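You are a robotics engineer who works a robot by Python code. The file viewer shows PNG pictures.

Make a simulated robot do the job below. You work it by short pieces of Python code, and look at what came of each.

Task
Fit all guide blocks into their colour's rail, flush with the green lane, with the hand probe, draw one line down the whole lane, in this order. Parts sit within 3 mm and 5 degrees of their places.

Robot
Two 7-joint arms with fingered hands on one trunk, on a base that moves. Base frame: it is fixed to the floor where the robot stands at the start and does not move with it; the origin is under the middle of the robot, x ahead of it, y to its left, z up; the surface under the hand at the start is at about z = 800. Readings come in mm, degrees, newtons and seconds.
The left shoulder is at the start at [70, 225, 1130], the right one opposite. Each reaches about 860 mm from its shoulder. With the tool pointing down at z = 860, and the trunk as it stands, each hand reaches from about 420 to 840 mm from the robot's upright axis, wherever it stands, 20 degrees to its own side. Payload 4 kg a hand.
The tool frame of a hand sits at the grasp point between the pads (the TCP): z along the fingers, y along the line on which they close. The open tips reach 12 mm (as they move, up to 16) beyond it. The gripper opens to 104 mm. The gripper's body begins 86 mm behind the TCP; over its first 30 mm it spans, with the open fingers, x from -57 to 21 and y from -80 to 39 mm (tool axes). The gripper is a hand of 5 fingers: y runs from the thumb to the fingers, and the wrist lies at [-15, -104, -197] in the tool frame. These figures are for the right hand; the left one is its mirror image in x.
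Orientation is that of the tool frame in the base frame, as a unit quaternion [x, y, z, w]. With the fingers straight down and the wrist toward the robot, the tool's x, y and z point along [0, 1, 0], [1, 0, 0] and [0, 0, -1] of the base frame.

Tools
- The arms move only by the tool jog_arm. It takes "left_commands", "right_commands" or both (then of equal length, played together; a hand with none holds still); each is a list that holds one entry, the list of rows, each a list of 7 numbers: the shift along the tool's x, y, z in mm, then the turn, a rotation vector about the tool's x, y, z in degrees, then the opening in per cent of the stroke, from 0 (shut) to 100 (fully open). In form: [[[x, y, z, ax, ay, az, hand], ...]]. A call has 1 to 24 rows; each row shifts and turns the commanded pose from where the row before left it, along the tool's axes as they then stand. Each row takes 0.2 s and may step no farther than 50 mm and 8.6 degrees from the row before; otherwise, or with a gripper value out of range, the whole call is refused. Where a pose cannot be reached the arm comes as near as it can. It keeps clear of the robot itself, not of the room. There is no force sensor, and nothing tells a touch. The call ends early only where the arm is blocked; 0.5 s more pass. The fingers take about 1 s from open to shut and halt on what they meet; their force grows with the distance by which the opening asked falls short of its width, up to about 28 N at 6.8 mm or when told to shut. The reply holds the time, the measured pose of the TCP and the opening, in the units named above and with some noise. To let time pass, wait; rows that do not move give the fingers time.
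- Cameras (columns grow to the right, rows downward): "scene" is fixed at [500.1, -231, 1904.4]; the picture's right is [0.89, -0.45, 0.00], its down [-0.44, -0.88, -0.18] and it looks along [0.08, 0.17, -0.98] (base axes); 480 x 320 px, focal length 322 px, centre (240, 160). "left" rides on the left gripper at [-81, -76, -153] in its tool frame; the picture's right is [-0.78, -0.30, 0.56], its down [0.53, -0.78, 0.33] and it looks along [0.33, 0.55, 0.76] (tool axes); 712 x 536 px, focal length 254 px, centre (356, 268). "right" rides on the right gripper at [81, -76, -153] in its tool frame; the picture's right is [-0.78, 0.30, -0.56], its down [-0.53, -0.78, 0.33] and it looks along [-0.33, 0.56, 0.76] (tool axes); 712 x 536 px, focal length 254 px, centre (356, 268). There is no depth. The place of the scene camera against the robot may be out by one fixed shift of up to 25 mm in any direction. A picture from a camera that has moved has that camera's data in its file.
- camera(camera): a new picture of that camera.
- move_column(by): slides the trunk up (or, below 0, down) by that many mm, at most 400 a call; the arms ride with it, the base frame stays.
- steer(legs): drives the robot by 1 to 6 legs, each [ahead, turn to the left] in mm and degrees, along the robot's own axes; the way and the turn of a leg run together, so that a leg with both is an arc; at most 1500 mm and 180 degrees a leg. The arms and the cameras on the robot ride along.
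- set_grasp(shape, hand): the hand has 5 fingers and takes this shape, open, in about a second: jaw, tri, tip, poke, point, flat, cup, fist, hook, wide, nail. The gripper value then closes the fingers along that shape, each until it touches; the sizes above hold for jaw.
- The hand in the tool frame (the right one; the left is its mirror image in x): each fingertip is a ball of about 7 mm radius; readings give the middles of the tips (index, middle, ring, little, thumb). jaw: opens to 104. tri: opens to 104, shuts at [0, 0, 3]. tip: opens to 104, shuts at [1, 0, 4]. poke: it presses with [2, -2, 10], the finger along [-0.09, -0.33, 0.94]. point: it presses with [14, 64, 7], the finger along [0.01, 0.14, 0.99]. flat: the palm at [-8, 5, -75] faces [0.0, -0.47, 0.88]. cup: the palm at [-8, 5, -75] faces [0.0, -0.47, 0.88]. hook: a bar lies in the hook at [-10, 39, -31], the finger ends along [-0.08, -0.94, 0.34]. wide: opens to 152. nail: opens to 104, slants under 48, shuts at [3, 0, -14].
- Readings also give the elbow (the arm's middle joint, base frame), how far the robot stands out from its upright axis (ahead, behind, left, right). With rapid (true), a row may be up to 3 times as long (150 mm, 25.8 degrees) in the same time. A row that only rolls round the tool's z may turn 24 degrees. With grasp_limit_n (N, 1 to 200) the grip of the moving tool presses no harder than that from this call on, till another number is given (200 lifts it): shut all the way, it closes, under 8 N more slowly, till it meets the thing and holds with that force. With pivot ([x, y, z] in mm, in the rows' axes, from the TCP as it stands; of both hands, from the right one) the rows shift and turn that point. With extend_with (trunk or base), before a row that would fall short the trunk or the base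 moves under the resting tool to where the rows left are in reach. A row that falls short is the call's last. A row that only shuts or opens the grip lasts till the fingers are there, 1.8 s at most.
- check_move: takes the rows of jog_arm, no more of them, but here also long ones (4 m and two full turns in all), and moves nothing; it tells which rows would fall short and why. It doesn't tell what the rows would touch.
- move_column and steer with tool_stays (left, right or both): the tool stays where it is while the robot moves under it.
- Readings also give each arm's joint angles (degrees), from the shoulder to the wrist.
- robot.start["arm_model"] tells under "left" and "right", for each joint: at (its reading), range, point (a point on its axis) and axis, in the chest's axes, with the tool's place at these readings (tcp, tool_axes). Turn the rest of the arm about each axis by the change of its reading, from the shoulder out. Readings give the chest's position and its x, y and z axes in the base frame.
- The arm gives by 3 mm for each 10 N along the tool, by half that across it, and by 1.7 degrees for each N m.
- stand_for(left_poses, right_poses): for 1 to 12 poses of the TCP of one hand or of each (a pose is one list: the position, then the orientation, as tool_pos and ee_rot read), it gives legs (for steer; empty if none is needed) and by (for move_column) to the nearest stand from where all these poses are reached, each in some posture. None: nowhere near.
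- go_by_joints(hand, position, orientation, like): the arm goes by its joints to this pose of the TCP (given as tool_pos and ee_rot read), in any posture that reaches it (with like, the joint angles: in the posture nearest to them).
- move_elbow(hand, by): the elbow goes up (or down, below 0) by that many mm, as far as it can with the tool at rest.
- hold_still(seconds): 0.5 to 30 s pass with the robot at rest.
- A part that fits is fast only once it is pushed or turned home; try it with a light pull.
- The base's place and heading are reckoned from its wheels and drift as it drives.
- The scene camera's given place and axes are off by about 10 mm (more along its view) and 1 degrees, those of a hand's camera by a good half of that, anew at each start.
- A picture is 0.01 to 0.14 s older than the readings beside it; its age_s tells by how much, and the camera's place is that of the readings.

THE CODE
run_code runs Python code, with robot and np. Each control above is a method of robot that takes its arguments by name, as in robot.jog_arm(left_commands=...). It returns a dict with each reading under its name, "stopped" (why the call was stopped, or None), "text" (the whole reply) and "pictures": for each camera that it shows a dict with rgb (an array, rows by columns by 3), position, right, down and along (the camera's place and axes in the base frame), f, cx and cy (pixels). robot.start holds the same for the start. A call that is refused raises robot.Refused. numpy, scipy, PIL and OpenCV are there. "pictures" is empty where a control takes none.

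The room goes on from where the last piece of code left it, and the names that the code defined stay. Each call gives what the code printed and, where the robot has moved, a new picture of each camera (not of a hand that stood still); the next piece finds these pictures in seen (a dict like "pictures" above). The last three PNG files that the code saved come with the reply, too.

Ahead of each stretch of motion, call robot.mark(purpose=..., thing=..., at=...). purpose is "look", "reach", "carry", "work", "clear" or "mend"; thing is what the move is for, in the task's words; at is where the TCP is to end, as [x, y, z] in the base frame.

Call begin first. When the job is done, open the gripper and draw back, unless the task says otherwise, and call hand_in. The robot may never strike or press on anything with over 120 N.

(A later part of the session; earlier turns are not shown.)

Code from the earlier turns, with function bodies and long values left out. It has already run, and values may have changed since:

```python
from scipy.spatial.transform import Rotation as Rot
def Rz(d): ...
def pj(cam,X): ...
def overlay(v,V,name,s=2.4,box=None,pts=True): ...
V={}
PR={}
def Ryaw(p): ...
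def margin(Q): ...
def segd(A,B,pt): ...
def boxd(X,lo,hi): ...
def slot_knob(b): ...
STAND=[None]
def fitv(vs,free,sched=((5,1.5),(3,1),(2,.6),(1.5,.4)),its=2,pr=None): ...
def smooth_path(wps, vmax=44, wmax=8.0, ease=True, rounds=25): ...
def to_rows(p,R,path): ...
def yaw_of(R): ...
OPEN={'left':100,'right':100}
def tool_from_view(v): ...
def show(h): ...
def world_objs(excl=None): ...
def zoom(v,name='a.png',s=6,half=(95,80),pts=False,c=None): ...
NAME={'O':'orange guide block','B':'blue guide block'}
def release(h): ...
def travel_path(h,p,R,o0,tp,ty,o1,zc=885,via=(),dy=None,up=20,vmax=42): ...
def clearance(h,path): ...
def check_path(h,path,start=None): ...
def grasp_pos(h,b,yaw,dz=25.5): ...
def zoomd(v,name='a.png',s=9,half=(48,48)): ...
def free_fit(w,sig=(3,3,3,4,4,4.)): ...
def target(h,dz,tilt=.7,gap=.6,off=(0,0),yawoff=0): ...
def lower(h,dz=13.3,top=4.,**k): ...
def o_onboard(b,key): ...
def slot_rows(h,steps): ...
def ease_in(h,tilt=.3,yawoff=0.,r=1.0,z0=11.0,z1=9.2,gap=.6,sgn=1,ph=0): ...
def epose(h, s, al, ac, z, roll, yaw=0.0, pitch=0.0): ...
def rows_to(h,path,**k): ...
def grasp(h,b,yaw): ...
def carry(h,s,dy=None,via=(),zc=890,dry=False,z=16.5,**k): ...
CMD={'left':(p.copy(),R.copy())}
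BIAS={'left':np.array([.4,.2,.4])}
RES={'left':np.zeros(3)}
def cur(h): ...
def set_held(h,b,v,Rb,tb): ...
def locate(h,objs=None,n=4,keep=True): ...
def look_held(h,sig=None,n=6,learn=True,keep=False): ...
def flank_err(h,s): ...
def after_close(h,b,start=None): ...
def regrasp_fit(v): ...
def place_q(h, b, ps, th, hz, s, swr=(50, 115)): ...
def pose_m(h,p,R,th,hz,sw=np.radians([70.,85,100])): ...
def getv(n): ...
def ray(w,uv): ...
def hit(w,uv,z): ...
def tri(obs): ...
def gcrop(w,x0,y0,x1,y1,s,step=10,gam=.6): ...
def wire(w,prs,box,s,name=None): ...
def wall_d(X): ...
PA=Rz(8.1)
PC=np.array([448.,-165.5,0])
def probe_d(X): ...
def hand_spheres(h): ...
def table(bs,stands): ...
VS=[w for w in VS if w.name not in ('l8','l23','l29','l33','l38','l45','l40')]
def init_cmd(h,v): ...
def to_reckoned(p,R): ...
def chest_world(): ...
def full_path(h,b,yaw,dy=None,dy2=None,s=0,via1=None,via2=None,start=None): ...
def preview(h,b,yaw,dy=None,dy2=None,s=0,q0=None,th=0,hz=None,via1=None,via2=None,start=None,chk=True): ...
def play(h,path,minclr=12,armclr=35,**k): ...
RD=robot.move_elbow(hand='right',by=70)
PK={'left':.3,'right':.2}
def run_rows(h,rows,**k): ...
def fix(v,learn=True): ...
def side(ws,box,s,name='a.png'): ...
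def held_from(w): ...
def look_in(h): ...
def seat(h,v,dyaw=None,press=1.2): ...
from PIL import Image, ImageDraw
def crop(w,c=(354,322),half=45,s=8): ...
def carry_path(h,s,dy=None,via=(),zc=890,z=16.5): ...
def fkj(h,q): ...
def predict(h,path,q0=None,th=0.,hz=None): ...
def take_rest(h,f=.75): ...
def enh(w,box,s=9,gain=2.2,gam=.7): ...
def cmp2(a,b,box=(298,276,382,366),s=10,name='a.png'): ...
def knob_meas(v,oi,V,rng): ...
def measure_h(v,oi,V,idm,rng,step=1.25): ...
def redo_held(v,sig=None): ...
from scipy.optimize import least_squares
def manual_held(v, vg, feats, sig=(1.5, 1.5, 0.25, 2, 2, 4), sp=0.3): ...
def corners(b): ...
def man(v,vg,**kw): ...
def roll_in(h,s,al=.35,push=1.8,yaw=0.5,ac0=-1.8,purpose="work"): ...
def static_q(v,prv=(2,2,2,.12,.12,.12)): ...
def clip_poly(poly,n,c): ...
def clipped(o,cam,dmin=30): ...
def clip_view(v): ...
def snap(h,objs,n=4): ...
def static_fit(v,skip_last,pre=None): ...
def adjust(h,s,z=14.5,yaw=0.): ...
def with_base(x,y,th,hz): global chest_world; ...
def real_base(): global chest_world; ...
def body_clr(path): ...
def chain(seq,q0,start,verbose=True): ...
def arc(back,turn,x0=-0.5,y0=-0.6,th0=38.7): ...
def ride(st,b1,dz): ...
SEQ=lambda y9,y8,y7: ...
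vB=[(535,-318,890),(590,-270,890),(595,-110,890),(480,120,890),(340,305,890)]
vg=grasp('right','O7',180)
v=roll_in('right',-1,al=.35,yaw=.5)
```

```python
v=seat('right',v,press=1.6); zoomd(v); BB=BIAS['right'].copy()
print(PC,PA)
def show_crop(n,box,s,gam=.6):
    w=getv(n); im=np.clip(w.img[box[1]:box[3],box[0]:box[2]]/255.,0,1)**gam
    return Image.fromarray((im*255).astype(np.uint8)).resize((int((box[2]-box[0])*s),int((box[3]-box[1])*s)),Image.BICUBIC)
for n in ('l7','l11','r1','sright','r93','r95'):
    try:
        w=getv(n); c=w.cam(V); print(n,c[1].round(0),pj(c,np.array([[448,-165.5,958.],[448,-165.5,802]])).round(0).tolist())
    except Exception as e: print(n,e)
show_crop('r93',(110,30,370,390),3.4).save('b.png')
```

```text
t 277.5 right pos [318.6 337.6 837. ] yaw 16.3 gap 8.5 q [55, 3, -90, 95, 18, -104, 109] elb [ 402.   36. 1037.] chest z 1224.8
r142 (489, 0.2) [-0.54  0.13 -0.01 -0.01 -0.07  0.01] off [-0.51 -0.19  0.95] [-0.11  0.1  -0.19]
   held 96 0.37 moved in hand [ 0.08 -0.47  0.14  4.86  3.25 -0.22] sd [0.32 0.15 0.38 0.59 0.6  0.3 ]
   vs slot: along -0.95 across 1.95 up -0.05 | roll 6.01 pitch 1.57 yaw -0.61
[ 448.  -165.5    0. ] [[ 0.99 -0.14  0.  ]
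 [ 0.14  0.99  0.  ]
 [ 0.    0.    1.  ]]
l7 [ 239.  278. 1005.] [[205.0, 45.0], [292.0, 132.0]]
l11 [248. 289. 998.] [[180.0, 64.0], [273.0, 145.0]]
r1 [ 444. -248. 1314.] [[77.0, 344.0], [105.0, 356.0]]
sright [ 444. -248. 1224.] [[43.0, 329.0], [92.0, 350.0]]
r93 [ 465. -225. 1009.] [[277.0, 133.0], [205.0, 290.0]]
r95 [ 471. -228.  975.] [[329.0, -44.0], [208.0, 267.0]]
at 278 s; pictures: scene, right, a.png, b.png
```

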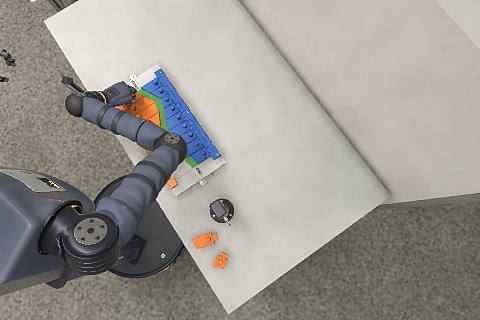

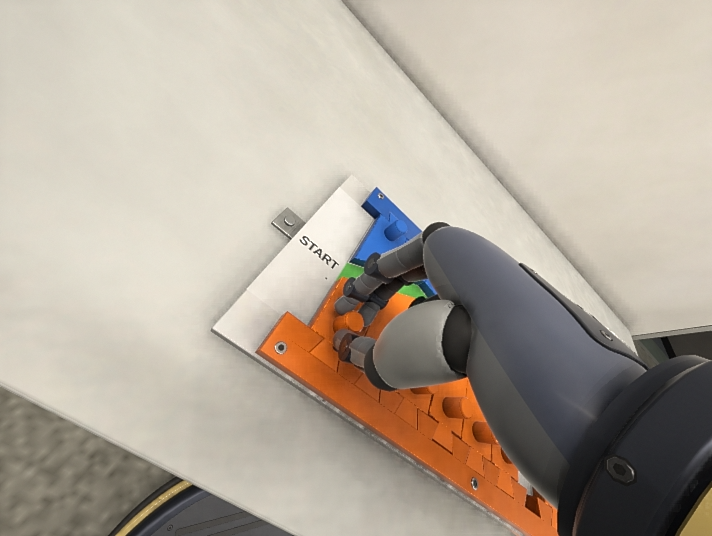

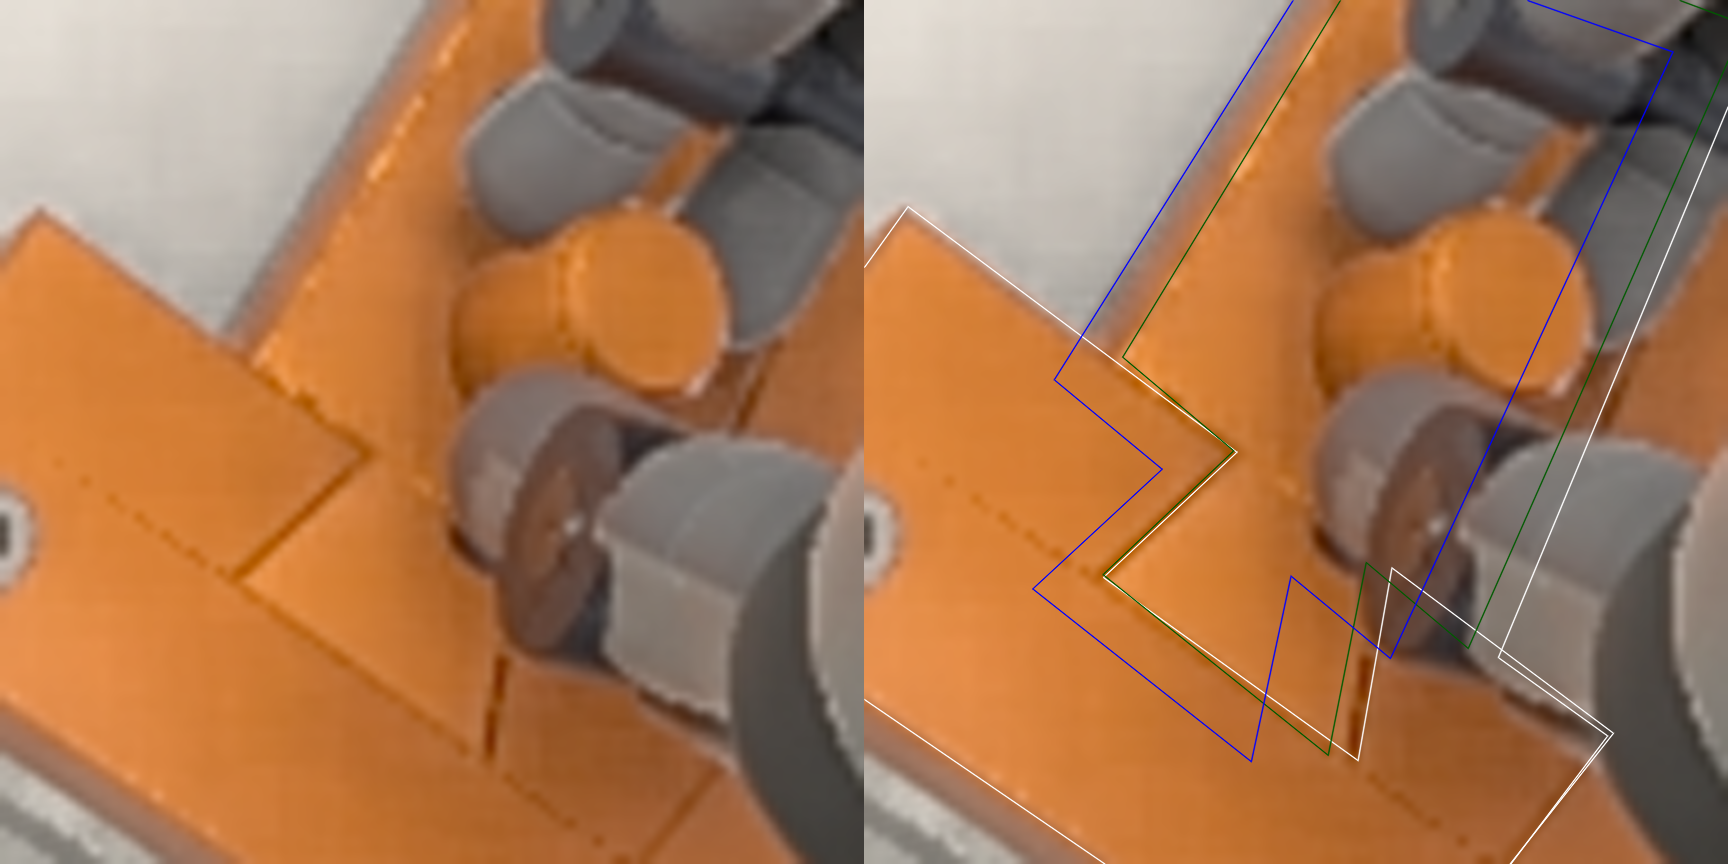

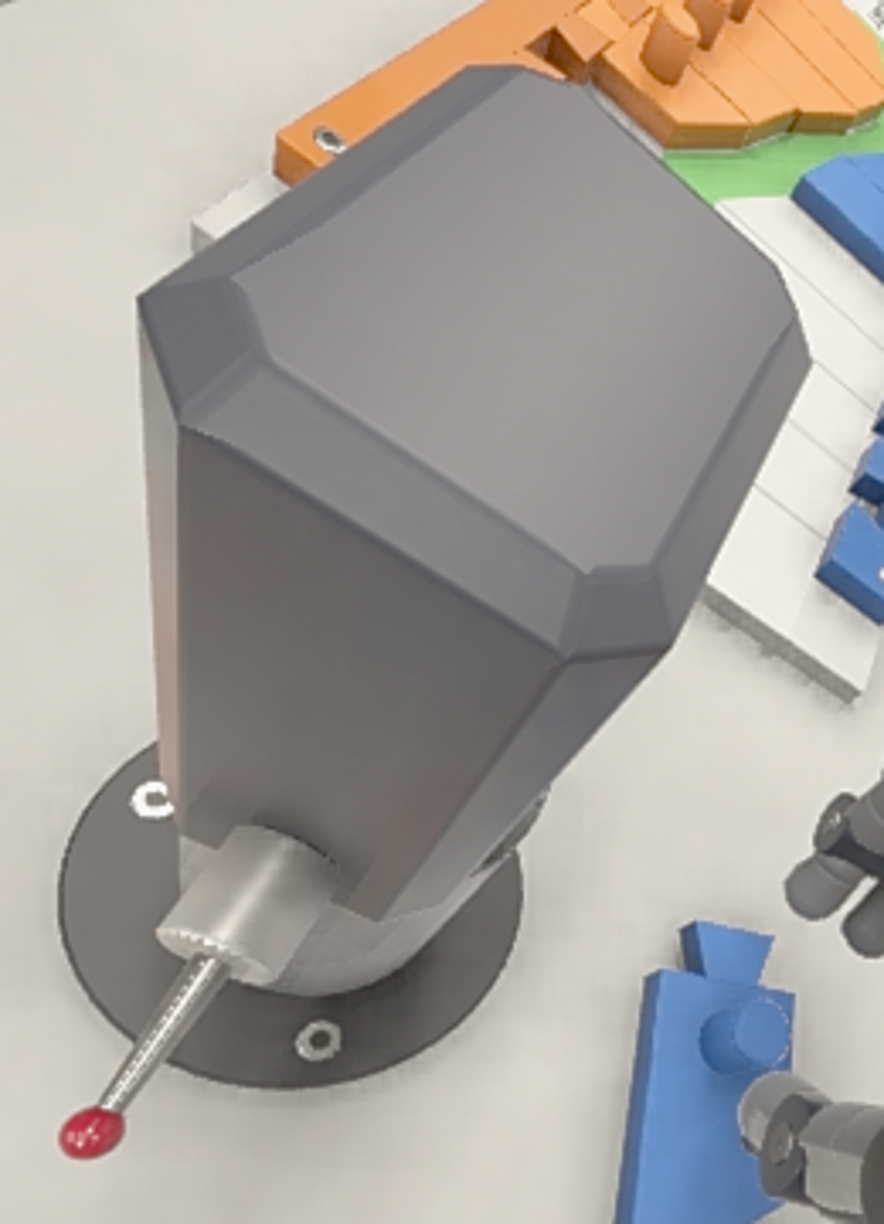

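```python
show_crop('r95',(90,0,430,360),3.2).save('a.png')
a=show_crop('l7',(185,25,335,165),6); b_=show_crop('l11',(160,45,310,185),6); im=Image.new('RGB',(1800,840)); im.paste(a,(0,0)); im.paste(b_,(900,0)); im.save('b.png')
a=show_crop('r1',(40,300,160,400),7); b_=show_crop('sright',(10,290,130,390),7); im=Image.new('RGB',(1680,700)); im.paste(a,(0,0)); im.paste(b_,(840,0)); im.save('c.png')
```

```text
at 278 s; pictures: a.png, b.png, c.png
```

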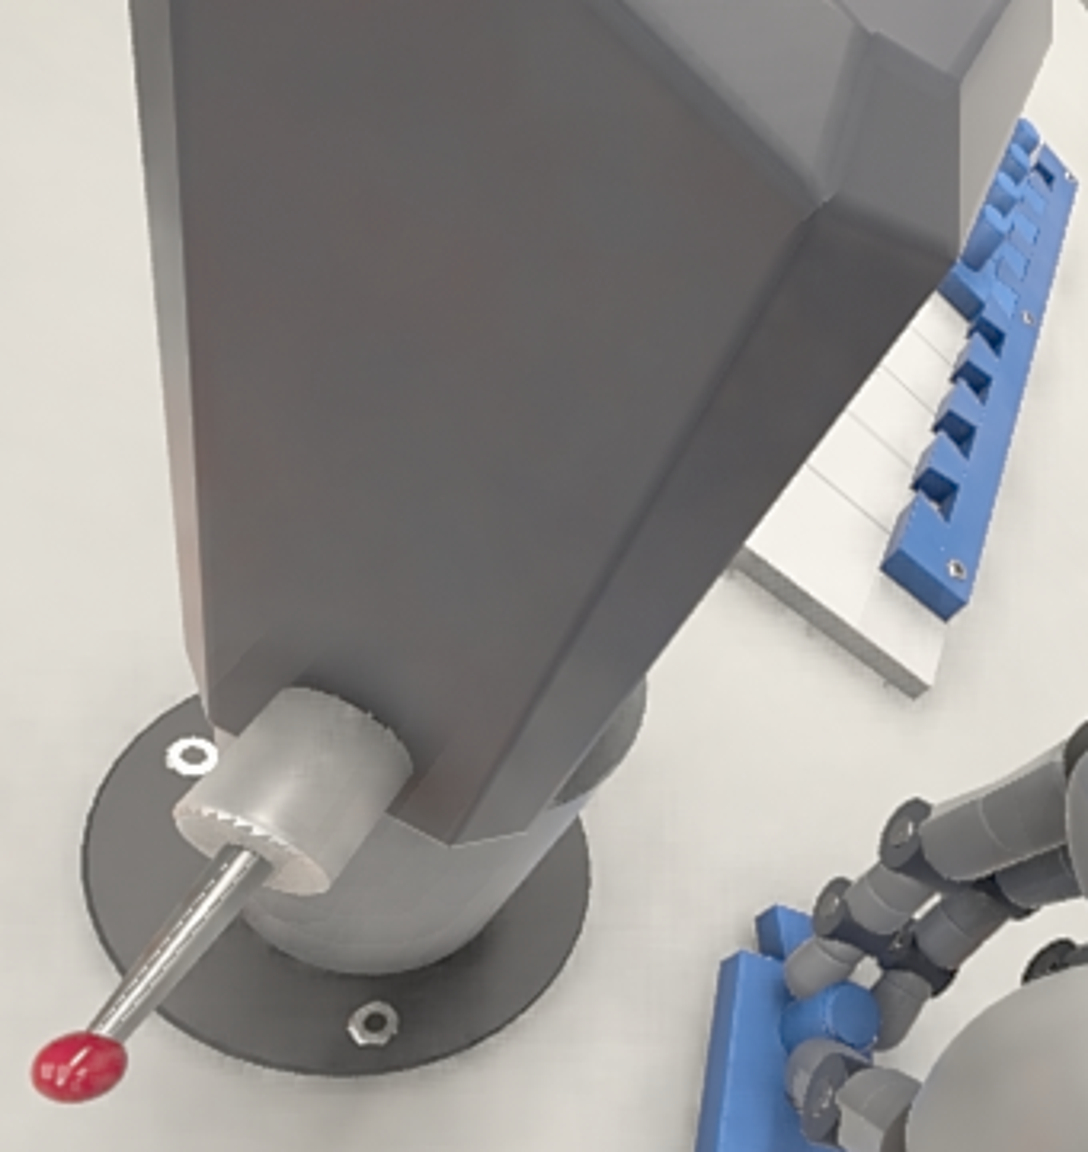

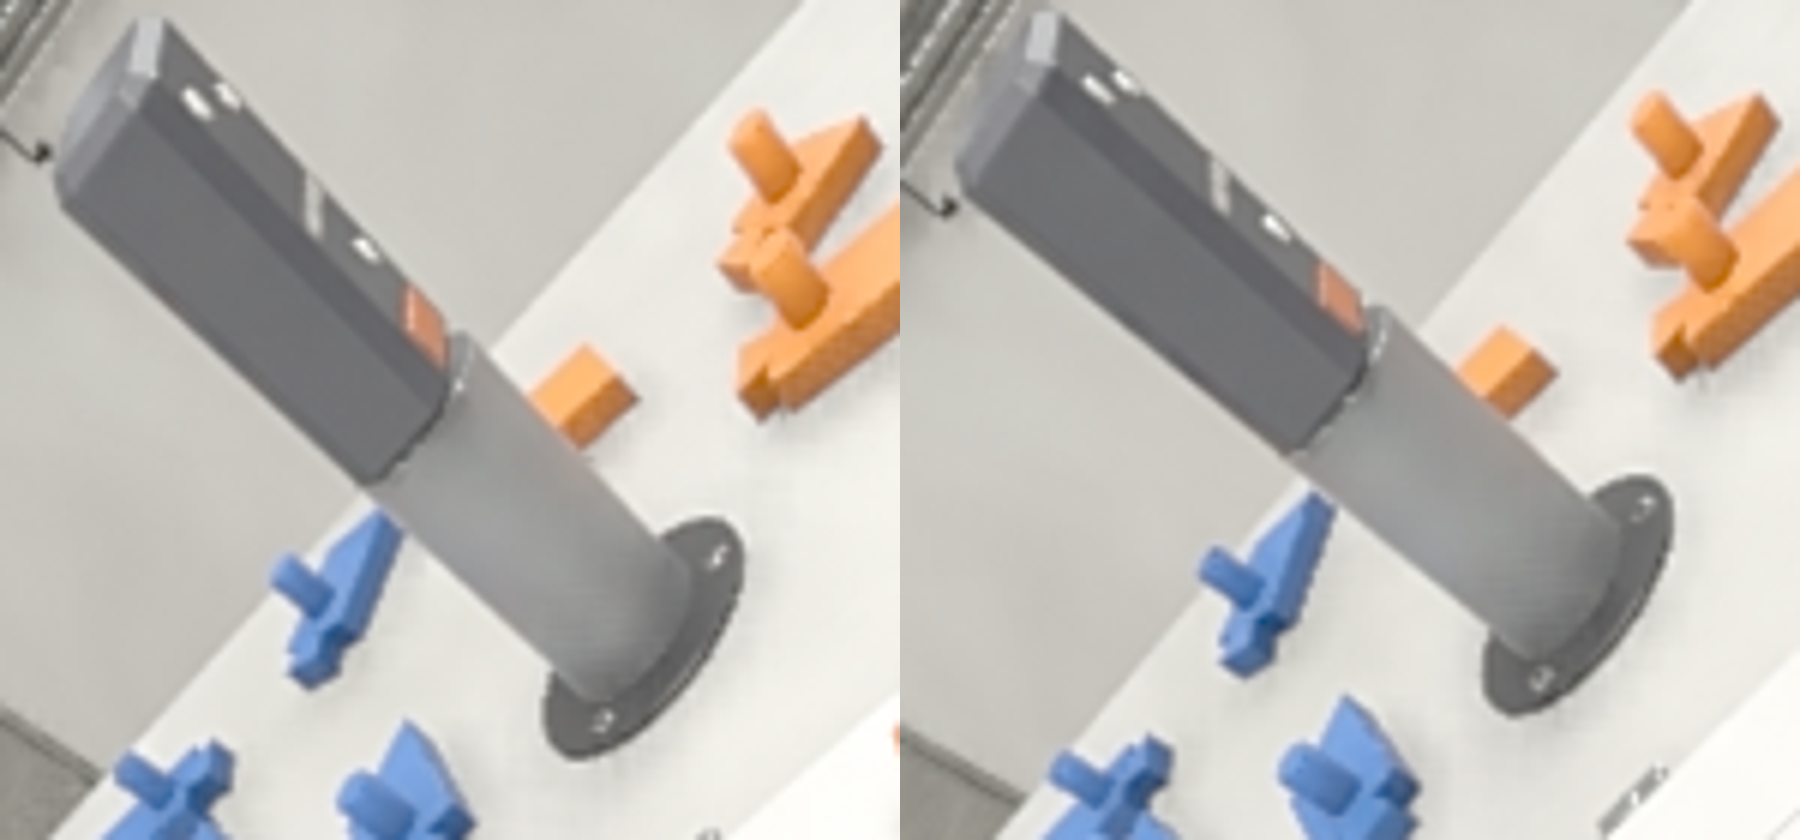

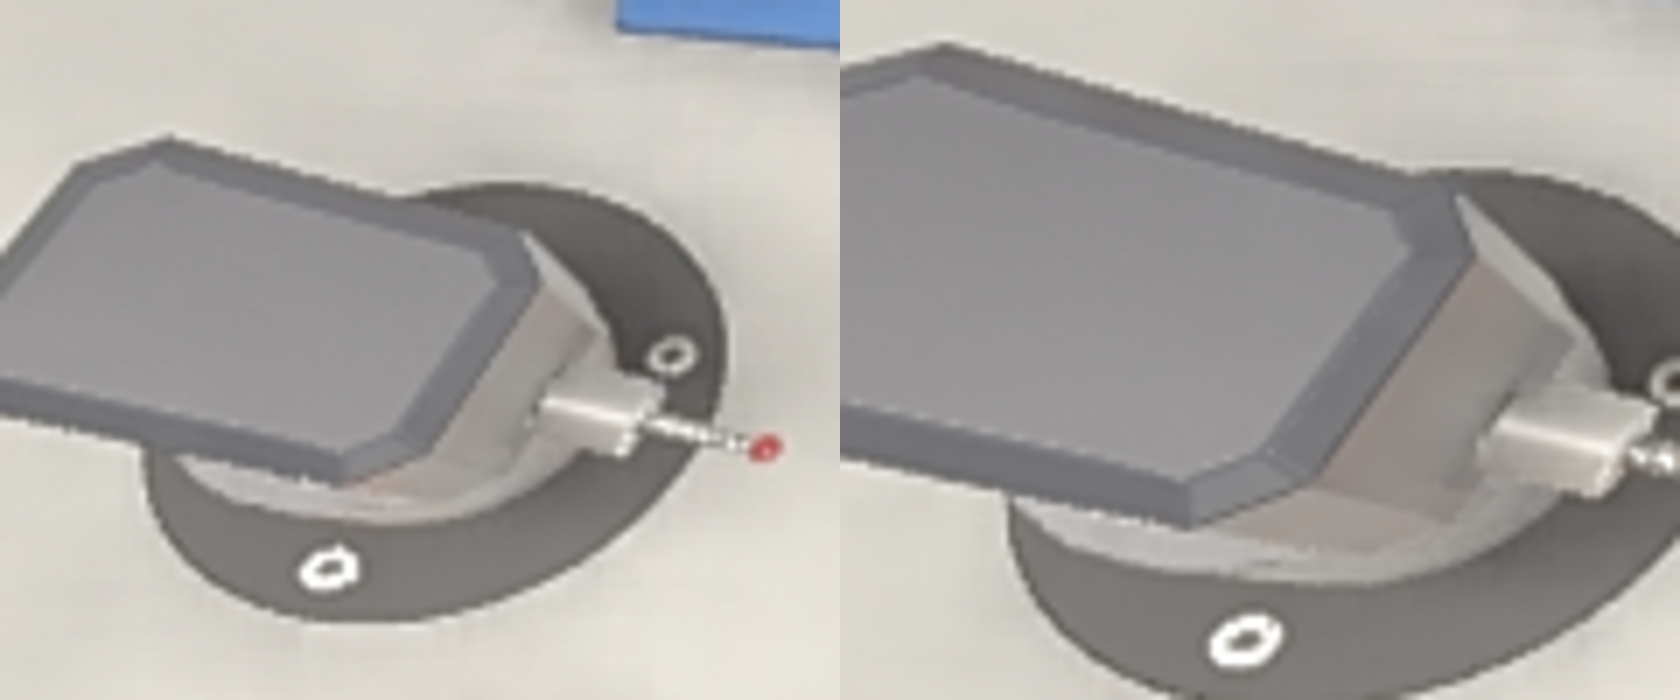

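```python
def pverts(P):
    cx,cy,yw,a,b,c,top,e,d,bot=P; k=.414*e
    ring=[(-a,-b+c),(-a+c,-b),(a-c,-b),(a,-b+c),(a,b-c),(a-c,b),(-a+c,b),(-a,b-c)]
    tr=[(-a+e,-b+c+k),(-a+c+k,-b+e),(a-c-k,-b+e),(a-e,-b+c+k),(a-e,b-c-k),(a-c-k,b-e),(-a+c+k,b-e),(-a+e,b-c-k)]
    L=np.vstack([np.c_[ring,np.full(8,top-d)],np.c_[tr,np.full(8,top)],np.c_[ring,np.full(8,bot)]]); return L@Rz(yw).T+[cx,cy,0]
OBS=[]
def add(n,org,s,d):
    for i,uv in d.items(): OBS.append((getv(n),i,np.array(org)+np.array(uv)/s,1. if n in('r93','r95') else 2.))
add('r93',(110,30),3.4,{0:(140,297),1:(180,425),2:(566,660),3:(668,650),4:(810,365),7:(470,68),8:(233,277),9:(266,360),10:(585,575),11:(655,570),12:(793,318),15:(525,72),18:(378,920),17:(180,832)})
add('r95',(90,0),3.2,{2:(824,203),3:(955,262),10:(870,32),11:(960,82),18:(452,843),17:(212,720)})
add('r1',(40,300),7,{4:(170,137),5:(78,165),3:(523,232),2:(540,288),1:(425,452),0:(345,485)})
add('sright',(10,290),7,{4:(105,43),3:(615,195),2:(637,258),1:(472,477),0:(350,528)})
names=['r93','r95','r1','sright']
def fres(x):
    X=pverts(x[:10]); dv=x[10:].reshape(-1,3); out=[(pj(w.cam(V),X[i]+dv[names.index(w.name)])-uv)*wt for w,i,uv,wt in OBS]
    return np.r_[np.concatenate(out),x[10:]/.5]
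s=least_squares(fres,np.r_[448,-165.5,8,17,26,5,958,3,3,882,np.zeros(12)],loss='soft_l1'); PP=s.x[:10]; print(PP.round(2),s.x[10:].round(1)); print(fres(s.x)[:-12].round(1))
Z=lambda n,org,s,uv:(getv(n),np.array(org)+np.array(uv)/s)
print('ruby',tri([Z('r93',(110,30),3.4,(92,1133)),Z('r95',(90,0),3.2,(80,1067)),Z('r1',(40,300),7,(765,448))]))
print('screw',tri([Z('r93',(110,30),3.4,(318,1040)),Z('r95',(90,0),3.2,(372,1023)),Z('r1',(40,300),7,(672,355))]),tri([Z('r93',(110,30),3.4,(152,800)),Z('r95',(90,0),3.2,(192,756)),Z('r1',(40,300),7,(330,568)),Z('sright',(10,290),7,(405,641))]))
# base disc and tube foot, from r95
def circ(pts):
    A=np.c_[2*pts[:,:2],np.ones(len(pts))]; s=np.linalg.lstsq(A,(pts[:,:2]**2).sum(1),rcond=None)[0]; return s[:2].round(1),np.sqrt(s[2]+s[:2]@s[:2]).round(1)
w=getv('r95'); H_=lambda uv,z:hit(w,np.array([90,0])+np.array(uv)/3.2,z)
print('disc',circ(np.array([H_(u,803) for u in [(200,693),(120,752),(82,860),(110,960),(200,1045),(350,1075),(480,1040),(565,960),(592,870)]])))
print('tube',circ(np.array([H_(u,806) for u in [(245,908),(290,955),(365,975),(440,958),(490,920)]])))
# button on the -x face, from l7
w=getv('l7'); n_=Rz(PP[2])@[1,0,0]
for nm,uv in (('btn top',(412,287)),('btn',(405,335)),('btn',(440,318)),('btn low',(445,368)),('led',(365,248)),('led',(197,103)),('led',(228,95))):
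    p_,d_=ray(w,np.array([185,25])+np.array(uv)/6); t=(-PP[3]-(p_-[PP[0],PP[1],0])@n_)/(d_@n_); print(nm,((p_+t*d_-[PP[0],PP[1],0])@Rz(PP[2])).round(1))
```

```text
[ 447.56 -166.26    7.87   17.73   25.8     5.9   963.02    4.03    3.98  886.61] [ 0.1 -0.  -0.   0.7 -0.3  0.  -0.3  0.2 -0.  -0.3  0.1  0. ]
[ 0.1  0.8  0.6  0.  -1.2  0.2  0.3 -0.4  0.7 -0.1  0.4  0.4  0.6  1.5 -1.3 -0.8  0.  -0.4 -0.9  0.3  1.  -1.7 -1.1 -1.  -0.4  0.4  0.4  0.1 -0.8  0.2  0.7 -0.9  0.5 -0.3 -1.   0.7  0.1  0.1  0.3
 -0.4 -0.1 -0.   0.1 -0.4 -0.6 -0.1  0.7 -1.   0.9  0.5 -0.2  0.6  1.2 -0.  -1.8 -2.7  0.2 -0.4  0.   1.8  0.   0.2]
ruby (array([ 455.59, -223.44,  895.4 ]), [[0.7, -0.0], [0.5, -1.3], [0.3, 0.2]])
screw (array([ 467.34, -191.91,  800.75]), [[0.3, 0.2], [0.2, -0.1], [-0.1, 0.2]]) (array([ 414.58, -169.79,  804.7 ]), [[1.0, 0.0], [0.1, -0.3], [0.0, 0.2], [0.2, 0.2]])
disc (array([ 447.8, -166. ]), np.float64(42.1))
tube (array([ 449.1, -167.1]), np.float64(23.0))
btn top [-17.7 -16.5 895.7]
btn [-17.7  18.5 898.6]
btn [-17.7 -15.8 887.3]
btn low [-17.7  13.2 886.9]
led [-17.7  -9.1 909.3]
led [-17.7  10.  950.8]
led [-17.7 -13.3 944.7]
at 278 s; pictures: none, as the robot has not moved
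```

```python
PC=np.array([PP[0],PP[1],0.]); PA=Rz(PP[2])
def probe_d(X):
    L=(X-PC)@PA
    d1=boxd(L,np.array([-18,-26,870.]),np.array([18,26,964.]))
    d2=np.hypot(np.maximum(np.linalg.norm(L[...,:2],axis=-1)-25,0),np.maximum(L[...,2]-885,0))
    d3=segd(np.array([450,-185,896.]),np.array([455.7,-223,896.]),X)-5
    return np.minimum(np.minimum(d1,d2),d3)
print(V['lane'])
LX=np.array([-10,10,30,20,0,-10,-30,-20,0,10.]); LY=180-40.*np.arange(10)
def bw(X,Y): return (Rz(V['brd'][2])@[X,Y,0])[:2]+V['brd'][:2]
def probe_paths(st,yd):
    g=np.array([448,-158,928.]); y0=yaw_of(st[1]); a=bw(LX[0],LY[0]); e=bw(LX[-1],LY[-1])
    P=smooth_path([(st[0],st[1],20),(st[0]+[0,0,40],st[1],20),(np.r_[385,-40,975],Ryaw(y0-(y0-8)*.55),40),(g+[-10,20,72],Ryaw(14),55),(g+[0,0,60],Ryaw(8),55),(g,Ryaw(8),55),(g+[0,0,95],Ryaw(8),30),(np.r_[a,975],Ryaw(yd),30),(np.r_[a,930],Ryaw(yd),30)]+[(np.r_[bw(x,y),930],Ryaw(yd),30) for x,y in zip(LX[1:],LY[1:])]+[(np.r_[e,980],Ryaw(yd),30),(g+[0,0,95],Ryaw(8),30),(g,Ryaw(8),30)])
    return P
q0=RD['right_joint angles']; p,R=cur('right')
SEQ=lambda y9,y8,zr:[('O9',y9,155,[(320,0,zr-40),(338,-170,900),(360,-280,886)],[(358,-275,890),(338,-120,890),(348,60,890)]),('O8',y8,196,[(342,60,888),(342,-190,888)],[(342,-190,890),(342,-20,890)])]
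for back,turn,hz in ((100,-15,200),(100,-10,220),(100,-20,220),(80,-15,220),(120,-12,200)):
    b1=arc(back,turn); with_base(*b1,hz); st=ride((p-[0,0,20],R),b1,hz-95); print(back,turn,hz,np.round(b1),st[0].round(0))
    q,s2=chain(SEQ(-40,-55,st[0][2]),q0,st)
    if q is None: continue
    for yd in (30,60):
        P=probe_paths(s2,yd); F=predict('right',P,q); i=np.argmax([w[0][1] for w in P]); print('    draw yaw',yd,'NAN',np.isnan(F[:,0]).sum(),'marg',np.nanmin(margin(F[:,:7]),0).round(0),'q start',F[i+1,:10].round(0),'body',body_clr(P))
real_base()
```

```text
[-10.13  10.01  29.85  19.89  -0.1  -10.01 -30.08 -20.18  -0.16   9.97  24.06]
100 -15 200 [-86. -52.  24.] [310. 195. 971.]
  O9 pick -40 place 115 rel 107 rows 16 24 probe 40 29 arm 104.0 body 82  pick [ 37.  73. -97. 116.  11. -76. 141.] place [  85.   15. -137.   82.  136.  -19.  -62.] marg [79. 26.  7. 13. 26.  2. 31.]
  O8 pick -55 place 141 rel 133 rows 25 29 probe 30 27 arm 63.0 body 83  pick [   6.   50.  -50.  113.    8. -101.  130.] place [ 61.  32. -95.  79. 104. -60. -80.] marg [72. 45.  4. 13. 26.  6. 42.]
    draw yaw 30 NAN 0 marg [105.   3.  52.  13.  56.  26.  82.] q start [  62.  -12.  -86.   55.   27.  -66.   71.  291.  -37. 1180.] body 153
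    draw yaw 60 NAN 0 marg [103.  12.  52.  13.  56.  36.  83.] q start [  63.  -10.  -87.   53.   42.  -49.   38.  300.  -43. 1187.] body 154
100 -10 220 [-84. -56.  29.] [289. 225. 991.]
  O9 pick -40 place 115 rel 107 rows 17 24 probe 40 29 arm 104.0 body 71  pick [  37.   74. -104.  114.    9.  -74.  150.] place [  86.   16. -145.   84.  -23.   12.  102.] marg [ 80.  26.   2.  14. 132.   2.  22.]
  O8 pick -55 place 141 rel 133 rows 25 29 probe 30 27 arm 72.0 body 77  pick [  51.   58. -113.  112.   29.  -88.  164.] place [  72.   34. -117.   80.  121.  -45.  -86.] marg [80. 47.  2. 14. 39. 21.  8.]
    draw yaw 30 NAN 0 marg [72.  9.  2. 11. 40. 33. 68.] q start [  68.   -7. -100.   58.   36.  -63.   83.  322.  -25. 1225.] body 142
    draw yaw 60 NAN 0 marg [75. 18.  7. 11. 40. 43. 69.] q start [  70.   -5. -102.   57.   48.  -43.   51.  331.  -32. 1232.] body 142
100 -20 220 [-88. -48.  19.] [328. 163. 991.]
  O9 pick -40 place 115 rel 107 rows 15 24 probe 40 29 arm 104.0 body 94  pick [ 34.  66. -91. 110.  10. -76. 135.] place [  85.    4. -144.   73.  -19.   20.   97.] marg [ 80.  26.   3.  18. 111.   2.  37.]
  O8 pick -55 place 141 rel 133 rows 25 29 probe 30 27 arm 75.0 body 92  pick [  62.   46. -121.  106.   33.  -86.  161.] place [  78.   16. -131.   70.  -40.   45.   82.] marg [ 79.  35.   2.  19. 124.  23.  11.]
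    draw yaw 30 NAN 11 marg [ 71.   3.   3.  18. 113.  46.  62.] q start [  64.  -20.  -97.   44.   35.  -58.   72.  266.  -26. 1217.] body 166
    draw yaw 60 NAN 4 marg [68.  2.  2. 18. 96. 53. 61.] q start [  72.  -21. -114.   41.   67.  -34.   40.  277.  -20. 1251.] body 166
80 -15 220 [-69. -42.  24.] [327. 205. 991.]
  O9 pick -40 place 115 rel 107 rows 16 24 probe 39 29 arm 105.0 body 64  pick [  42.   71. -109.  114.    9.  -74.  148.] place [  86.   12. -144.   84.  -27.   13.  105.] marg [ 80.  26.   3.  14. 134.   2.  24.]
  O8 pick -55 place 141 rel 133 rows 25 29 probe 30 27 arm 72.0 body 68  pick [  52.   55. -113.  112.   27.  -89.  162.] place [  72.   29. -118.   80.  120.  -46.  -85.] marg [80. 43.  2. 14. 41. 19. 10.]
    draw yaw 30 NAN 0 marg [76.  5.  7. 11. 41. 31. 71.] q start [  66.  -11.  -99.   58.   33.  -64.   81.  319.  -28. 1216.] body 134
    draw yaw 60 NAN 0 marg [75. 14.  7. 11. 41. 42. 72.] q start [  68.   -9. -101.   57.   47.  -44.   50.  329.  -34. 1226.] body 134
120 -12 200 [-101.  -65.   27.] [281. 202. 971.]
  O9 pick -40 place 115 rel 107 rows 16 24 probe 39 29 arm 103.0 body 93  pick [ 31.  74. -90. 115.  12. -76. 141.] place [  78.   23. -124.   80.  117.  -27.  -51.] marg [81. 26. 11. 13. 45.  2. 31.]
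  O8 pick -55 place 141 rel 133 rows 25 29 probe 30 27 arm 70.0 body 94  pick [ 29.  58. -79. 112.  22. -96. 146.] place [  73.   31. -115.   77.  122.  -50.  -86.] marg [77. 51.  2. 14. 39. 12. 26.]
    draw yaw 30 NAN 0 marg [69.  4.  4. 14. 39. 37. 71.] q start [  72.  -11. -103.   52.   43.  -59.   79.  296.  -25. 1228.] body 165
    draw yaw 60 NAN 0 marg [69. 13.  5. 15. 39. 46. 72.] q start [  73.  -10. -105.   49.   58.  -40.   45.  303.  -30. 1234.] body 165
at 278 s; pictures: none, as the robot has not moved
```

```python
w=getv('r137'); print([hit(w,np.array(u),0).round(0).tolist() for u in [(322,2),(400,80),(465,145),(560,238),(670,350)]])
w=getv('r132'); print([hit(w,np.array(u),0).round(0).tolist() for u in [(480,5),(550,40),(585,95)]])
print(RD['stands out'],RD['left_elbow'],RD['trunk travel left (down, up)'] if 'trunk travel left (down, up)' in RD else None, RD['robot x, y, heading'], STAND, V['st1'], PR['st1'])
```

```text
[[-2244.0, -1068.0, 0.0], [-2370.0, -192.0, 0.0], [-2515.0, 817.0, 0.0], [-2907.0, 3158.0, 0.0], [-3704.0, 9090.0, 0.0]]
[[-3171.0, 5836.0, 0.0], [-4024.0, 11960.0, 0.0], [-1997.0, 12662.0, 0.0]]
[505.0, 270.0, 612.0, 308.0] [-354.7, 410.0, 1200.2] [-719.0, 221.0] [-2.1, -0.7, 38.2] ['st1'] [1.59 0.06 0.49] (array([0., 0., 0.]), array([3. , 3. , 0.5]))
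at 278 s; pictures: none, as the robot has not moved
```

```python
h='right'; p,R=cur(h); pre=release(h); V['q_O7']=np.zeros(3)
run_rows(h,to_rows(p,R,pre[:1])); run_rows(h,to_rows(p,R,pre[1:]+[(pre[1][0]+[0,0,18],R,20)])); show(h)
robot.mark(purpose="reach",thing=NAME['O'],at=grasp_pos(h,'O9',-40).tolist())
RD=robot.move_column(by=105); print(RD['stopped'],RD['chest position'])
RD=robot.steer(legs=[[-120,-12]]); print(RD['stopped'],RD['robot x, y, heading']); show(h)
V['st2']=V['st1'].copy(); PR['st2']=(V['st1'].copy(),np.array([5,5,1.])); STAND[0]='st2'
v=snap(h,world_objs(),5)
print(fitv([v],['st2'],((12,4),(8,3),(5,1.5),(3,1),(2,.6)))); print(V['st2']); print(static_fit(v,False),V['v_'+v.name]); VS.append(v)
overlay(v,V,'a.png',2)
```

```text
t 279.8 right pos [317.1 337.9 860.4] yaw 16.3 gap 20.5 q [56, 3, -88, 98, 19, -107, 108] elb [ 408.   39. 1041.] chest z 1224.7
None [0.3, -0.4, 1328.8]
None [-104.1, -66.7, 26.1]
t 283.3 right pos [275.9 201.3 966.5] yaw 4.5 gap 20.5 q [57, 3, -88, 97, 19, -107, 109] elb [ 303. -109. 1148.] chest z 1329.4
({'st2': array([0.12, 0.16, 0.02])}, 687, np.float64(0.228))
[1.63 0.38 0.43]
(695, 0.18) [-0.22  0.09 -0.59  0.04 -0.14  0.01]
at 283 s; pictures: scene, right, left, a.png
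```

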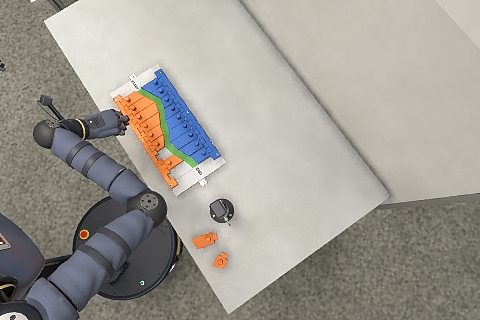

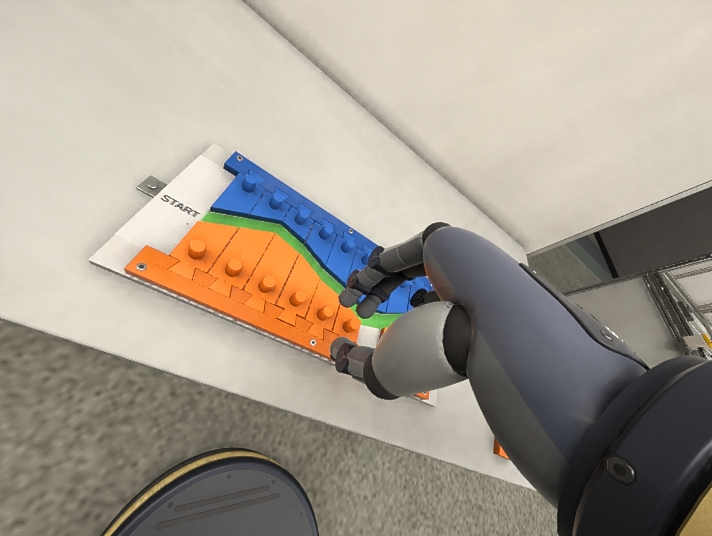

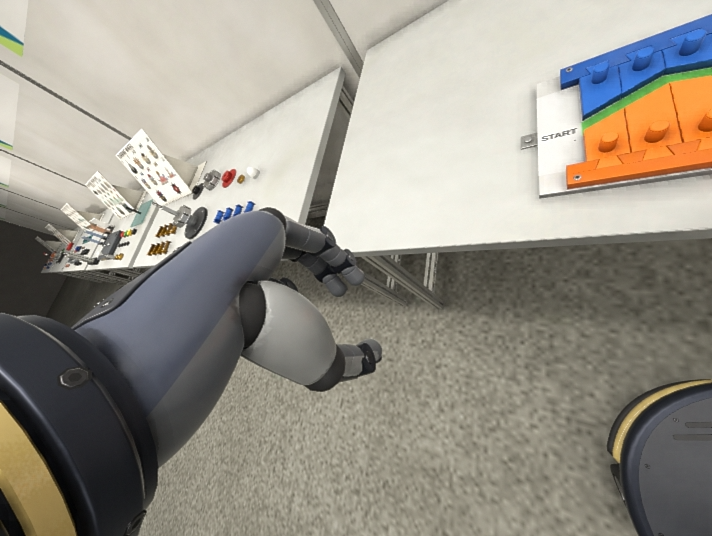

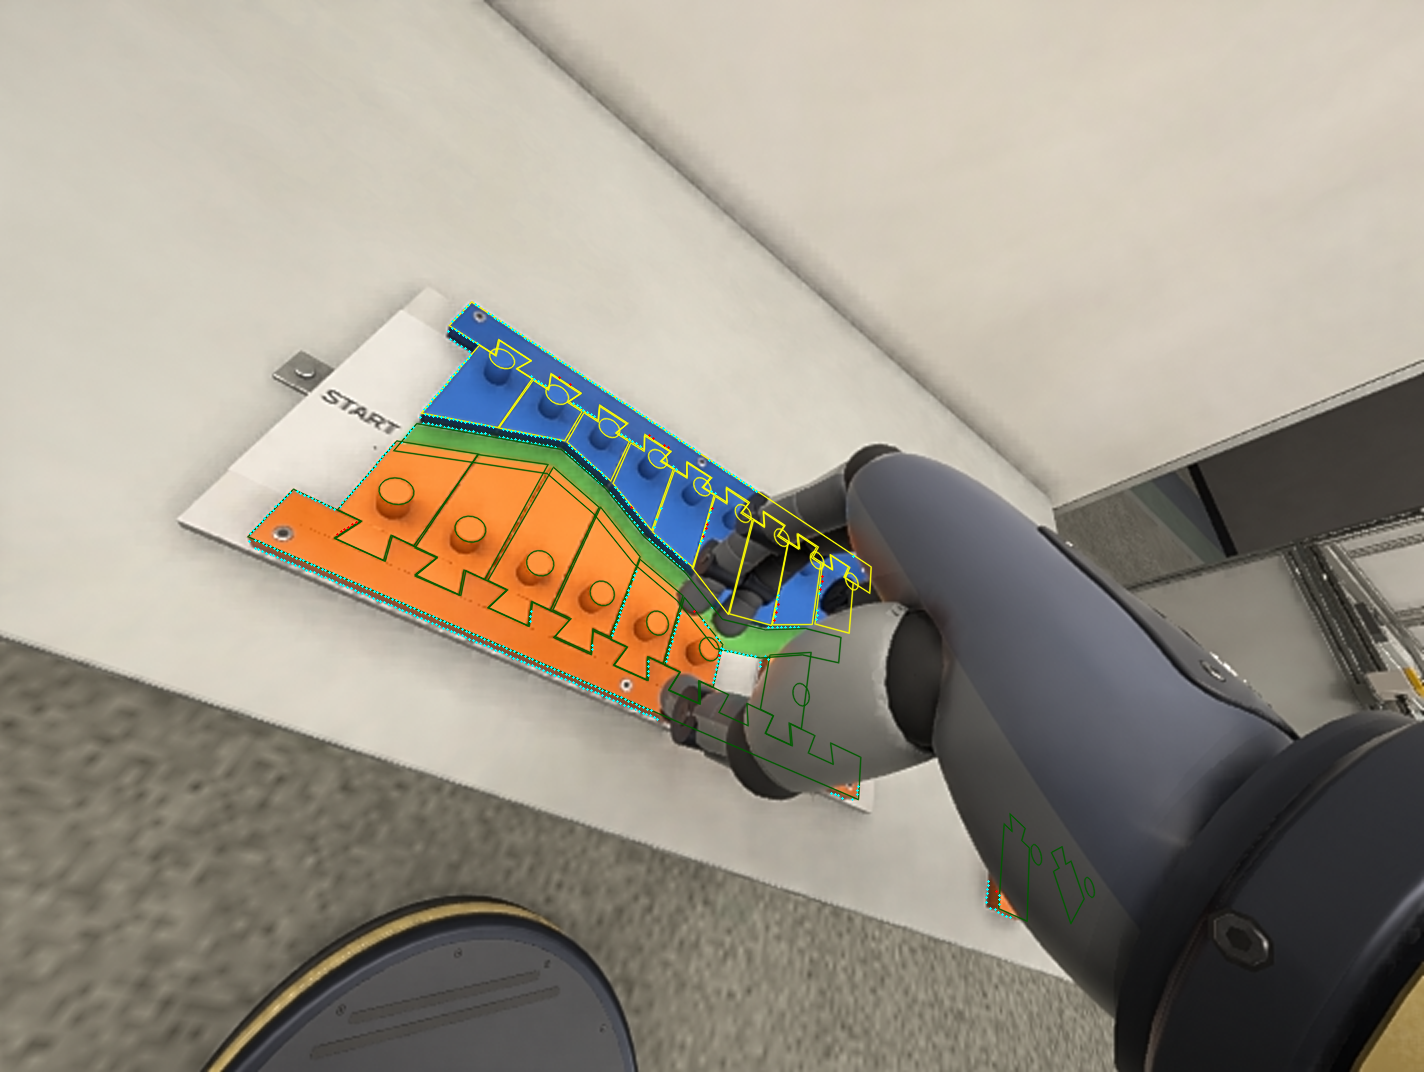

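```python
pm,Rm=tool_from_view(v); Ro=Rz(-12.16)@CMD[h][1]; print(np.degrees(Rot.from_matrix(Rm@Ro.T).as_rotvec()))
CMD[h]=(pm.copy(),Rot.from_matrix([Rm,Ro]).mean().as_matrix()); BIAS[h]=np.zeros(3); RES[h]=np.zeros(3); PK[h]=.6
def via_path(h,pts,R1,o1,vmax=42,start=None,o0=None,fr=None):
    p,R=start or cur(h); o0=OPEN[h] if o0 is None else o0; pts=[np.array(q,float) for q in pts]
    s=np.cumsum([np.linalg.norm(b-a) for a,b in zip([p]+pts[:-1],pts)]); s=s/s[-1] if fr is None else fr; E=Rot.from_matrix(R1@R.T).as_rotvec()
    return smooth_path([(p,R,o0)]+[(q,Rot.from_rotvec(E*f).as_matrix()@R,o0+(o1-o0)*min(1,2*f)) for q,f in zip(pts,s)],vmax=vmax)
for yaw in (-45,-40,-30):
    g=grasp_pos(h,'O9',yaw); P=via_path(h,[(305,50,950),(325,-130,912),(355,-280,880),g+[0,0,32]],Ryaw(yaw),32); P=P+[(g,Ryaw(yaw),32)]
    d=155.; k=np.r_[slot_knob('O9'),V['brd'][3]+25]; P2=travel_path(h,g,Ryaw(yaw),6,k+[0,0,20],yaw+d,6,dy=d,via=[(355,-275,890),(335,-120,890),(348,60,890)],zc=890)+[(k,Ryaw(yaw+d),6)]
    F=predict(h,P+P2); print(yaw,len(P),clearance(h,P),clearance(h,P2),np.nanmin(F[:,10]).round(0),body_clr(P+P2),F[len(P)-1,:10].round(0),F[-1,:10].round(0),np.nanmin(margin(F[:,:7]),0).round(0),check_path(h,P),check_path(h,P+P2))
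```

```text
[-0.17 -0.02  0.05]
-45 16 (42, 561) (33, 477) 110.0 85 [  40.   72.  -99.  115.   17.  -78.  146.  267. -478. 1236.] [  85.   18. -143.   81.    2.   11.   76.  383. -173. 1285.] [ 77.  28.   2.  13. 118.   2.  26.] every row is in reach every row is in reach
-40 16 (45, 560) (32, 469) 103.0 82 [  36.   74.  -96.  115.   13.  -76.  142.  260. -484. 1238.] [  72.   27. -118.   79.  121.  -24.  -63.  376. -226. 1228.] [78. 28.  6. 13. 43.  2. 30.] every row is in reach every row is in reach
-30 16 (43, 555) (31, 453) 97.0 77 [  34.   76.  -95.  116.    6.  -70.  137.  252. -493. 1246.] [  68.   26. -111.   74.  121.  -36.  -75.  370. -224. 1210.] [76. 28.  3. 12. 43.  3. 35.] every row is in reach every row is in reach
at 283 s; pictures: scene
```

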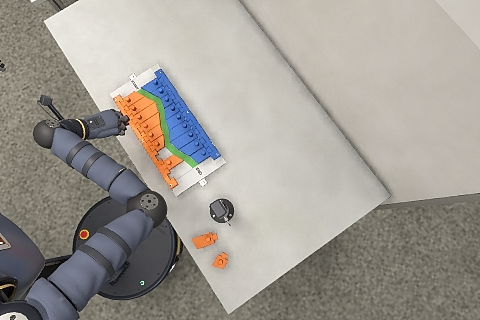

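```python
def arrive(h,b,path):
    robot.mark(purpose="reach",thing=NAME[b[0]],at=(path[-1][0]-[0,0,32]).tolist()); play(h,path)
    v=locate(h); old=V['p_'+b].copy(); fitv([v],['p_'+b],((4,1.5),(2,.6),(1.5,.4)),pr={**PR,'p_'+b:(old,np.array([2,2,2.]))}); print('block moved',V['p_'+b]-old); return v
g=grasp_pos(h,'O9',-30); P=via_path(h,[(305,50,950),(325,-130,912),(355,-280,880),g+[0,0,32]],Ryaw(-30),32)
v=arrive(h,'O9',P); zoom(v,'a.png',4,(140,110),True)
```

```text
15 rows, clearance probe/wall (43, 555) arm 150 forecast q [ 36.  80. -94. 122.   9. -72. 134.]
t 286.7 right pos [ 367.  -317.   857.2] yaw -30.4 gap 31.5 q [32, 80, -90, 121, 8, -72, 134] elb [ 241. -505. 1266.] chest z 1329.4
r144 (318, 0.25) [ 0.22 -1.53 -1.46 -0.06 -0.04 -0.06] off [ 0.85 -0.28 -3.12] [ 0.12 -0.01  0.03]
block moved [0.02 0.05 0.09]
at 287 s; pictures: scene, right, a.png
```

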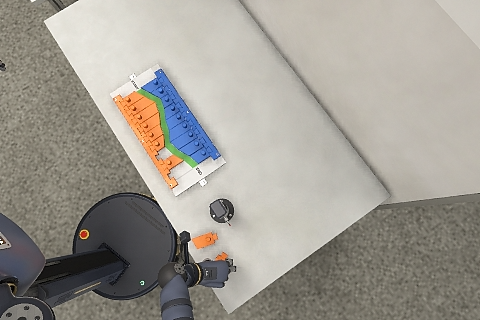

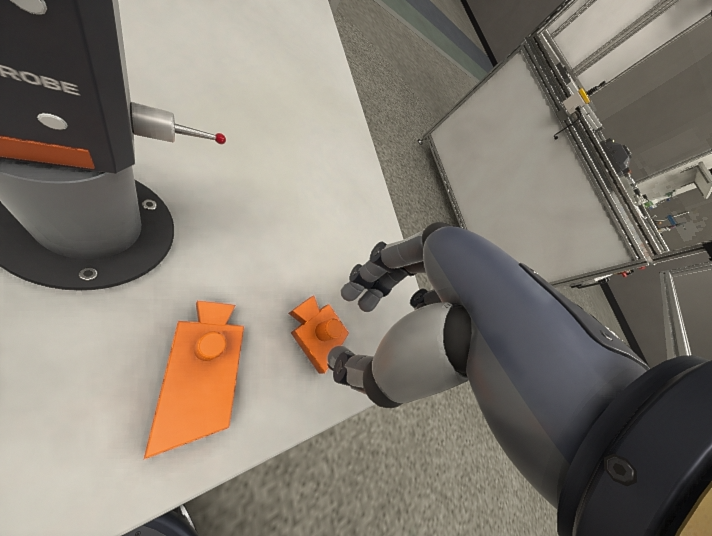

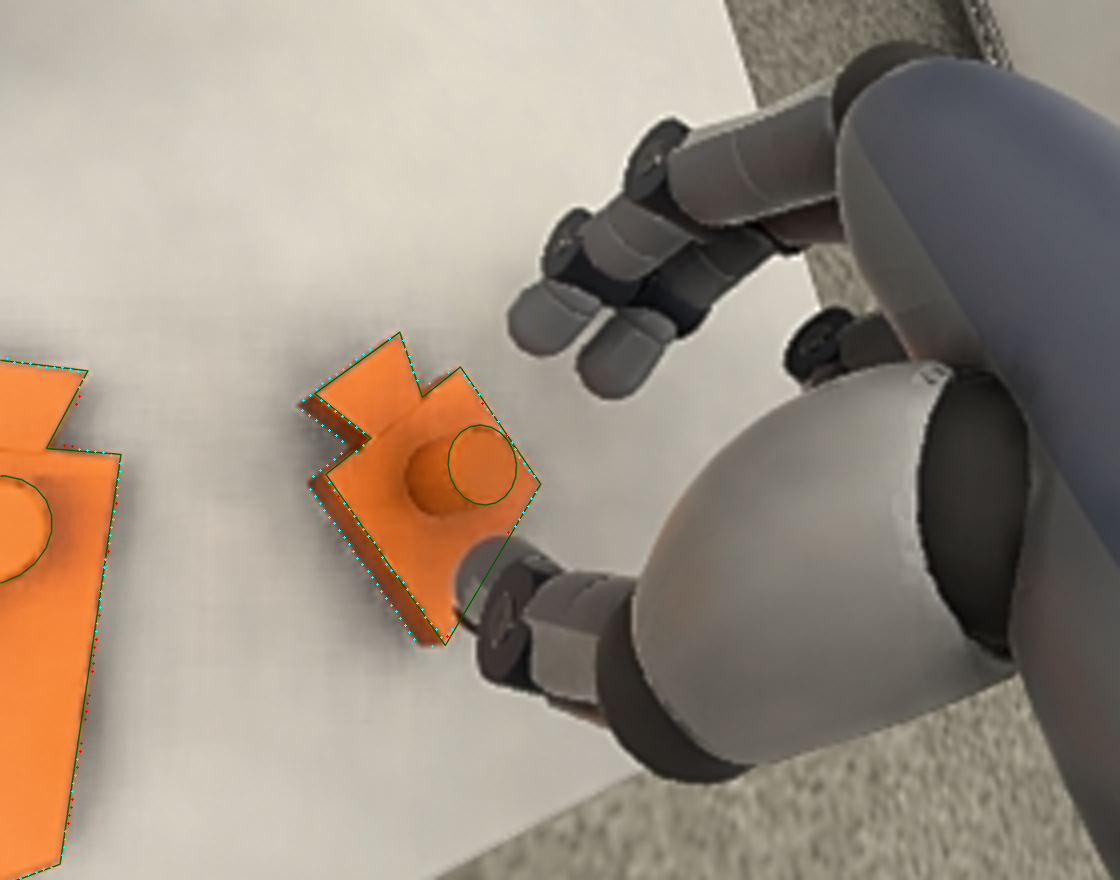

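```python
take_rest('right',.4)
vg=grasp('right','O9',-30); zoom(vg,'a.png',7,(80,80),True)
```

```text
rest [ 0.34 -0.11 -1.62] bias [ 0.64 -0.21 -2.14]
t 288.7 right pos [ 366.5 -317.1  826.6] yaw -30.4 gap 10.4 q [34, 76, -95, 116, 6, -70, 137] elb [ 246. -495. 1244.] chest z 1327.6
   tips [10.4, 11.0, 3.1] [-6.8, 11.5, 2.2] [0.8, -10.1, 0.8]
   fit 213 0.52 knob in tool [2.06 0.88 4.12] sd z 0.2
r146 (246, 0.28) [ 0.24 -1.79  0.28  0.02 -0.08 -0.03] off [ 0.42 -0.74  0.09] [ 0.01 -0.05  0.05] shifted by [ 1.28  0.56 -0.9 ]
at 289 s; pictures: scene, right, a.png
```

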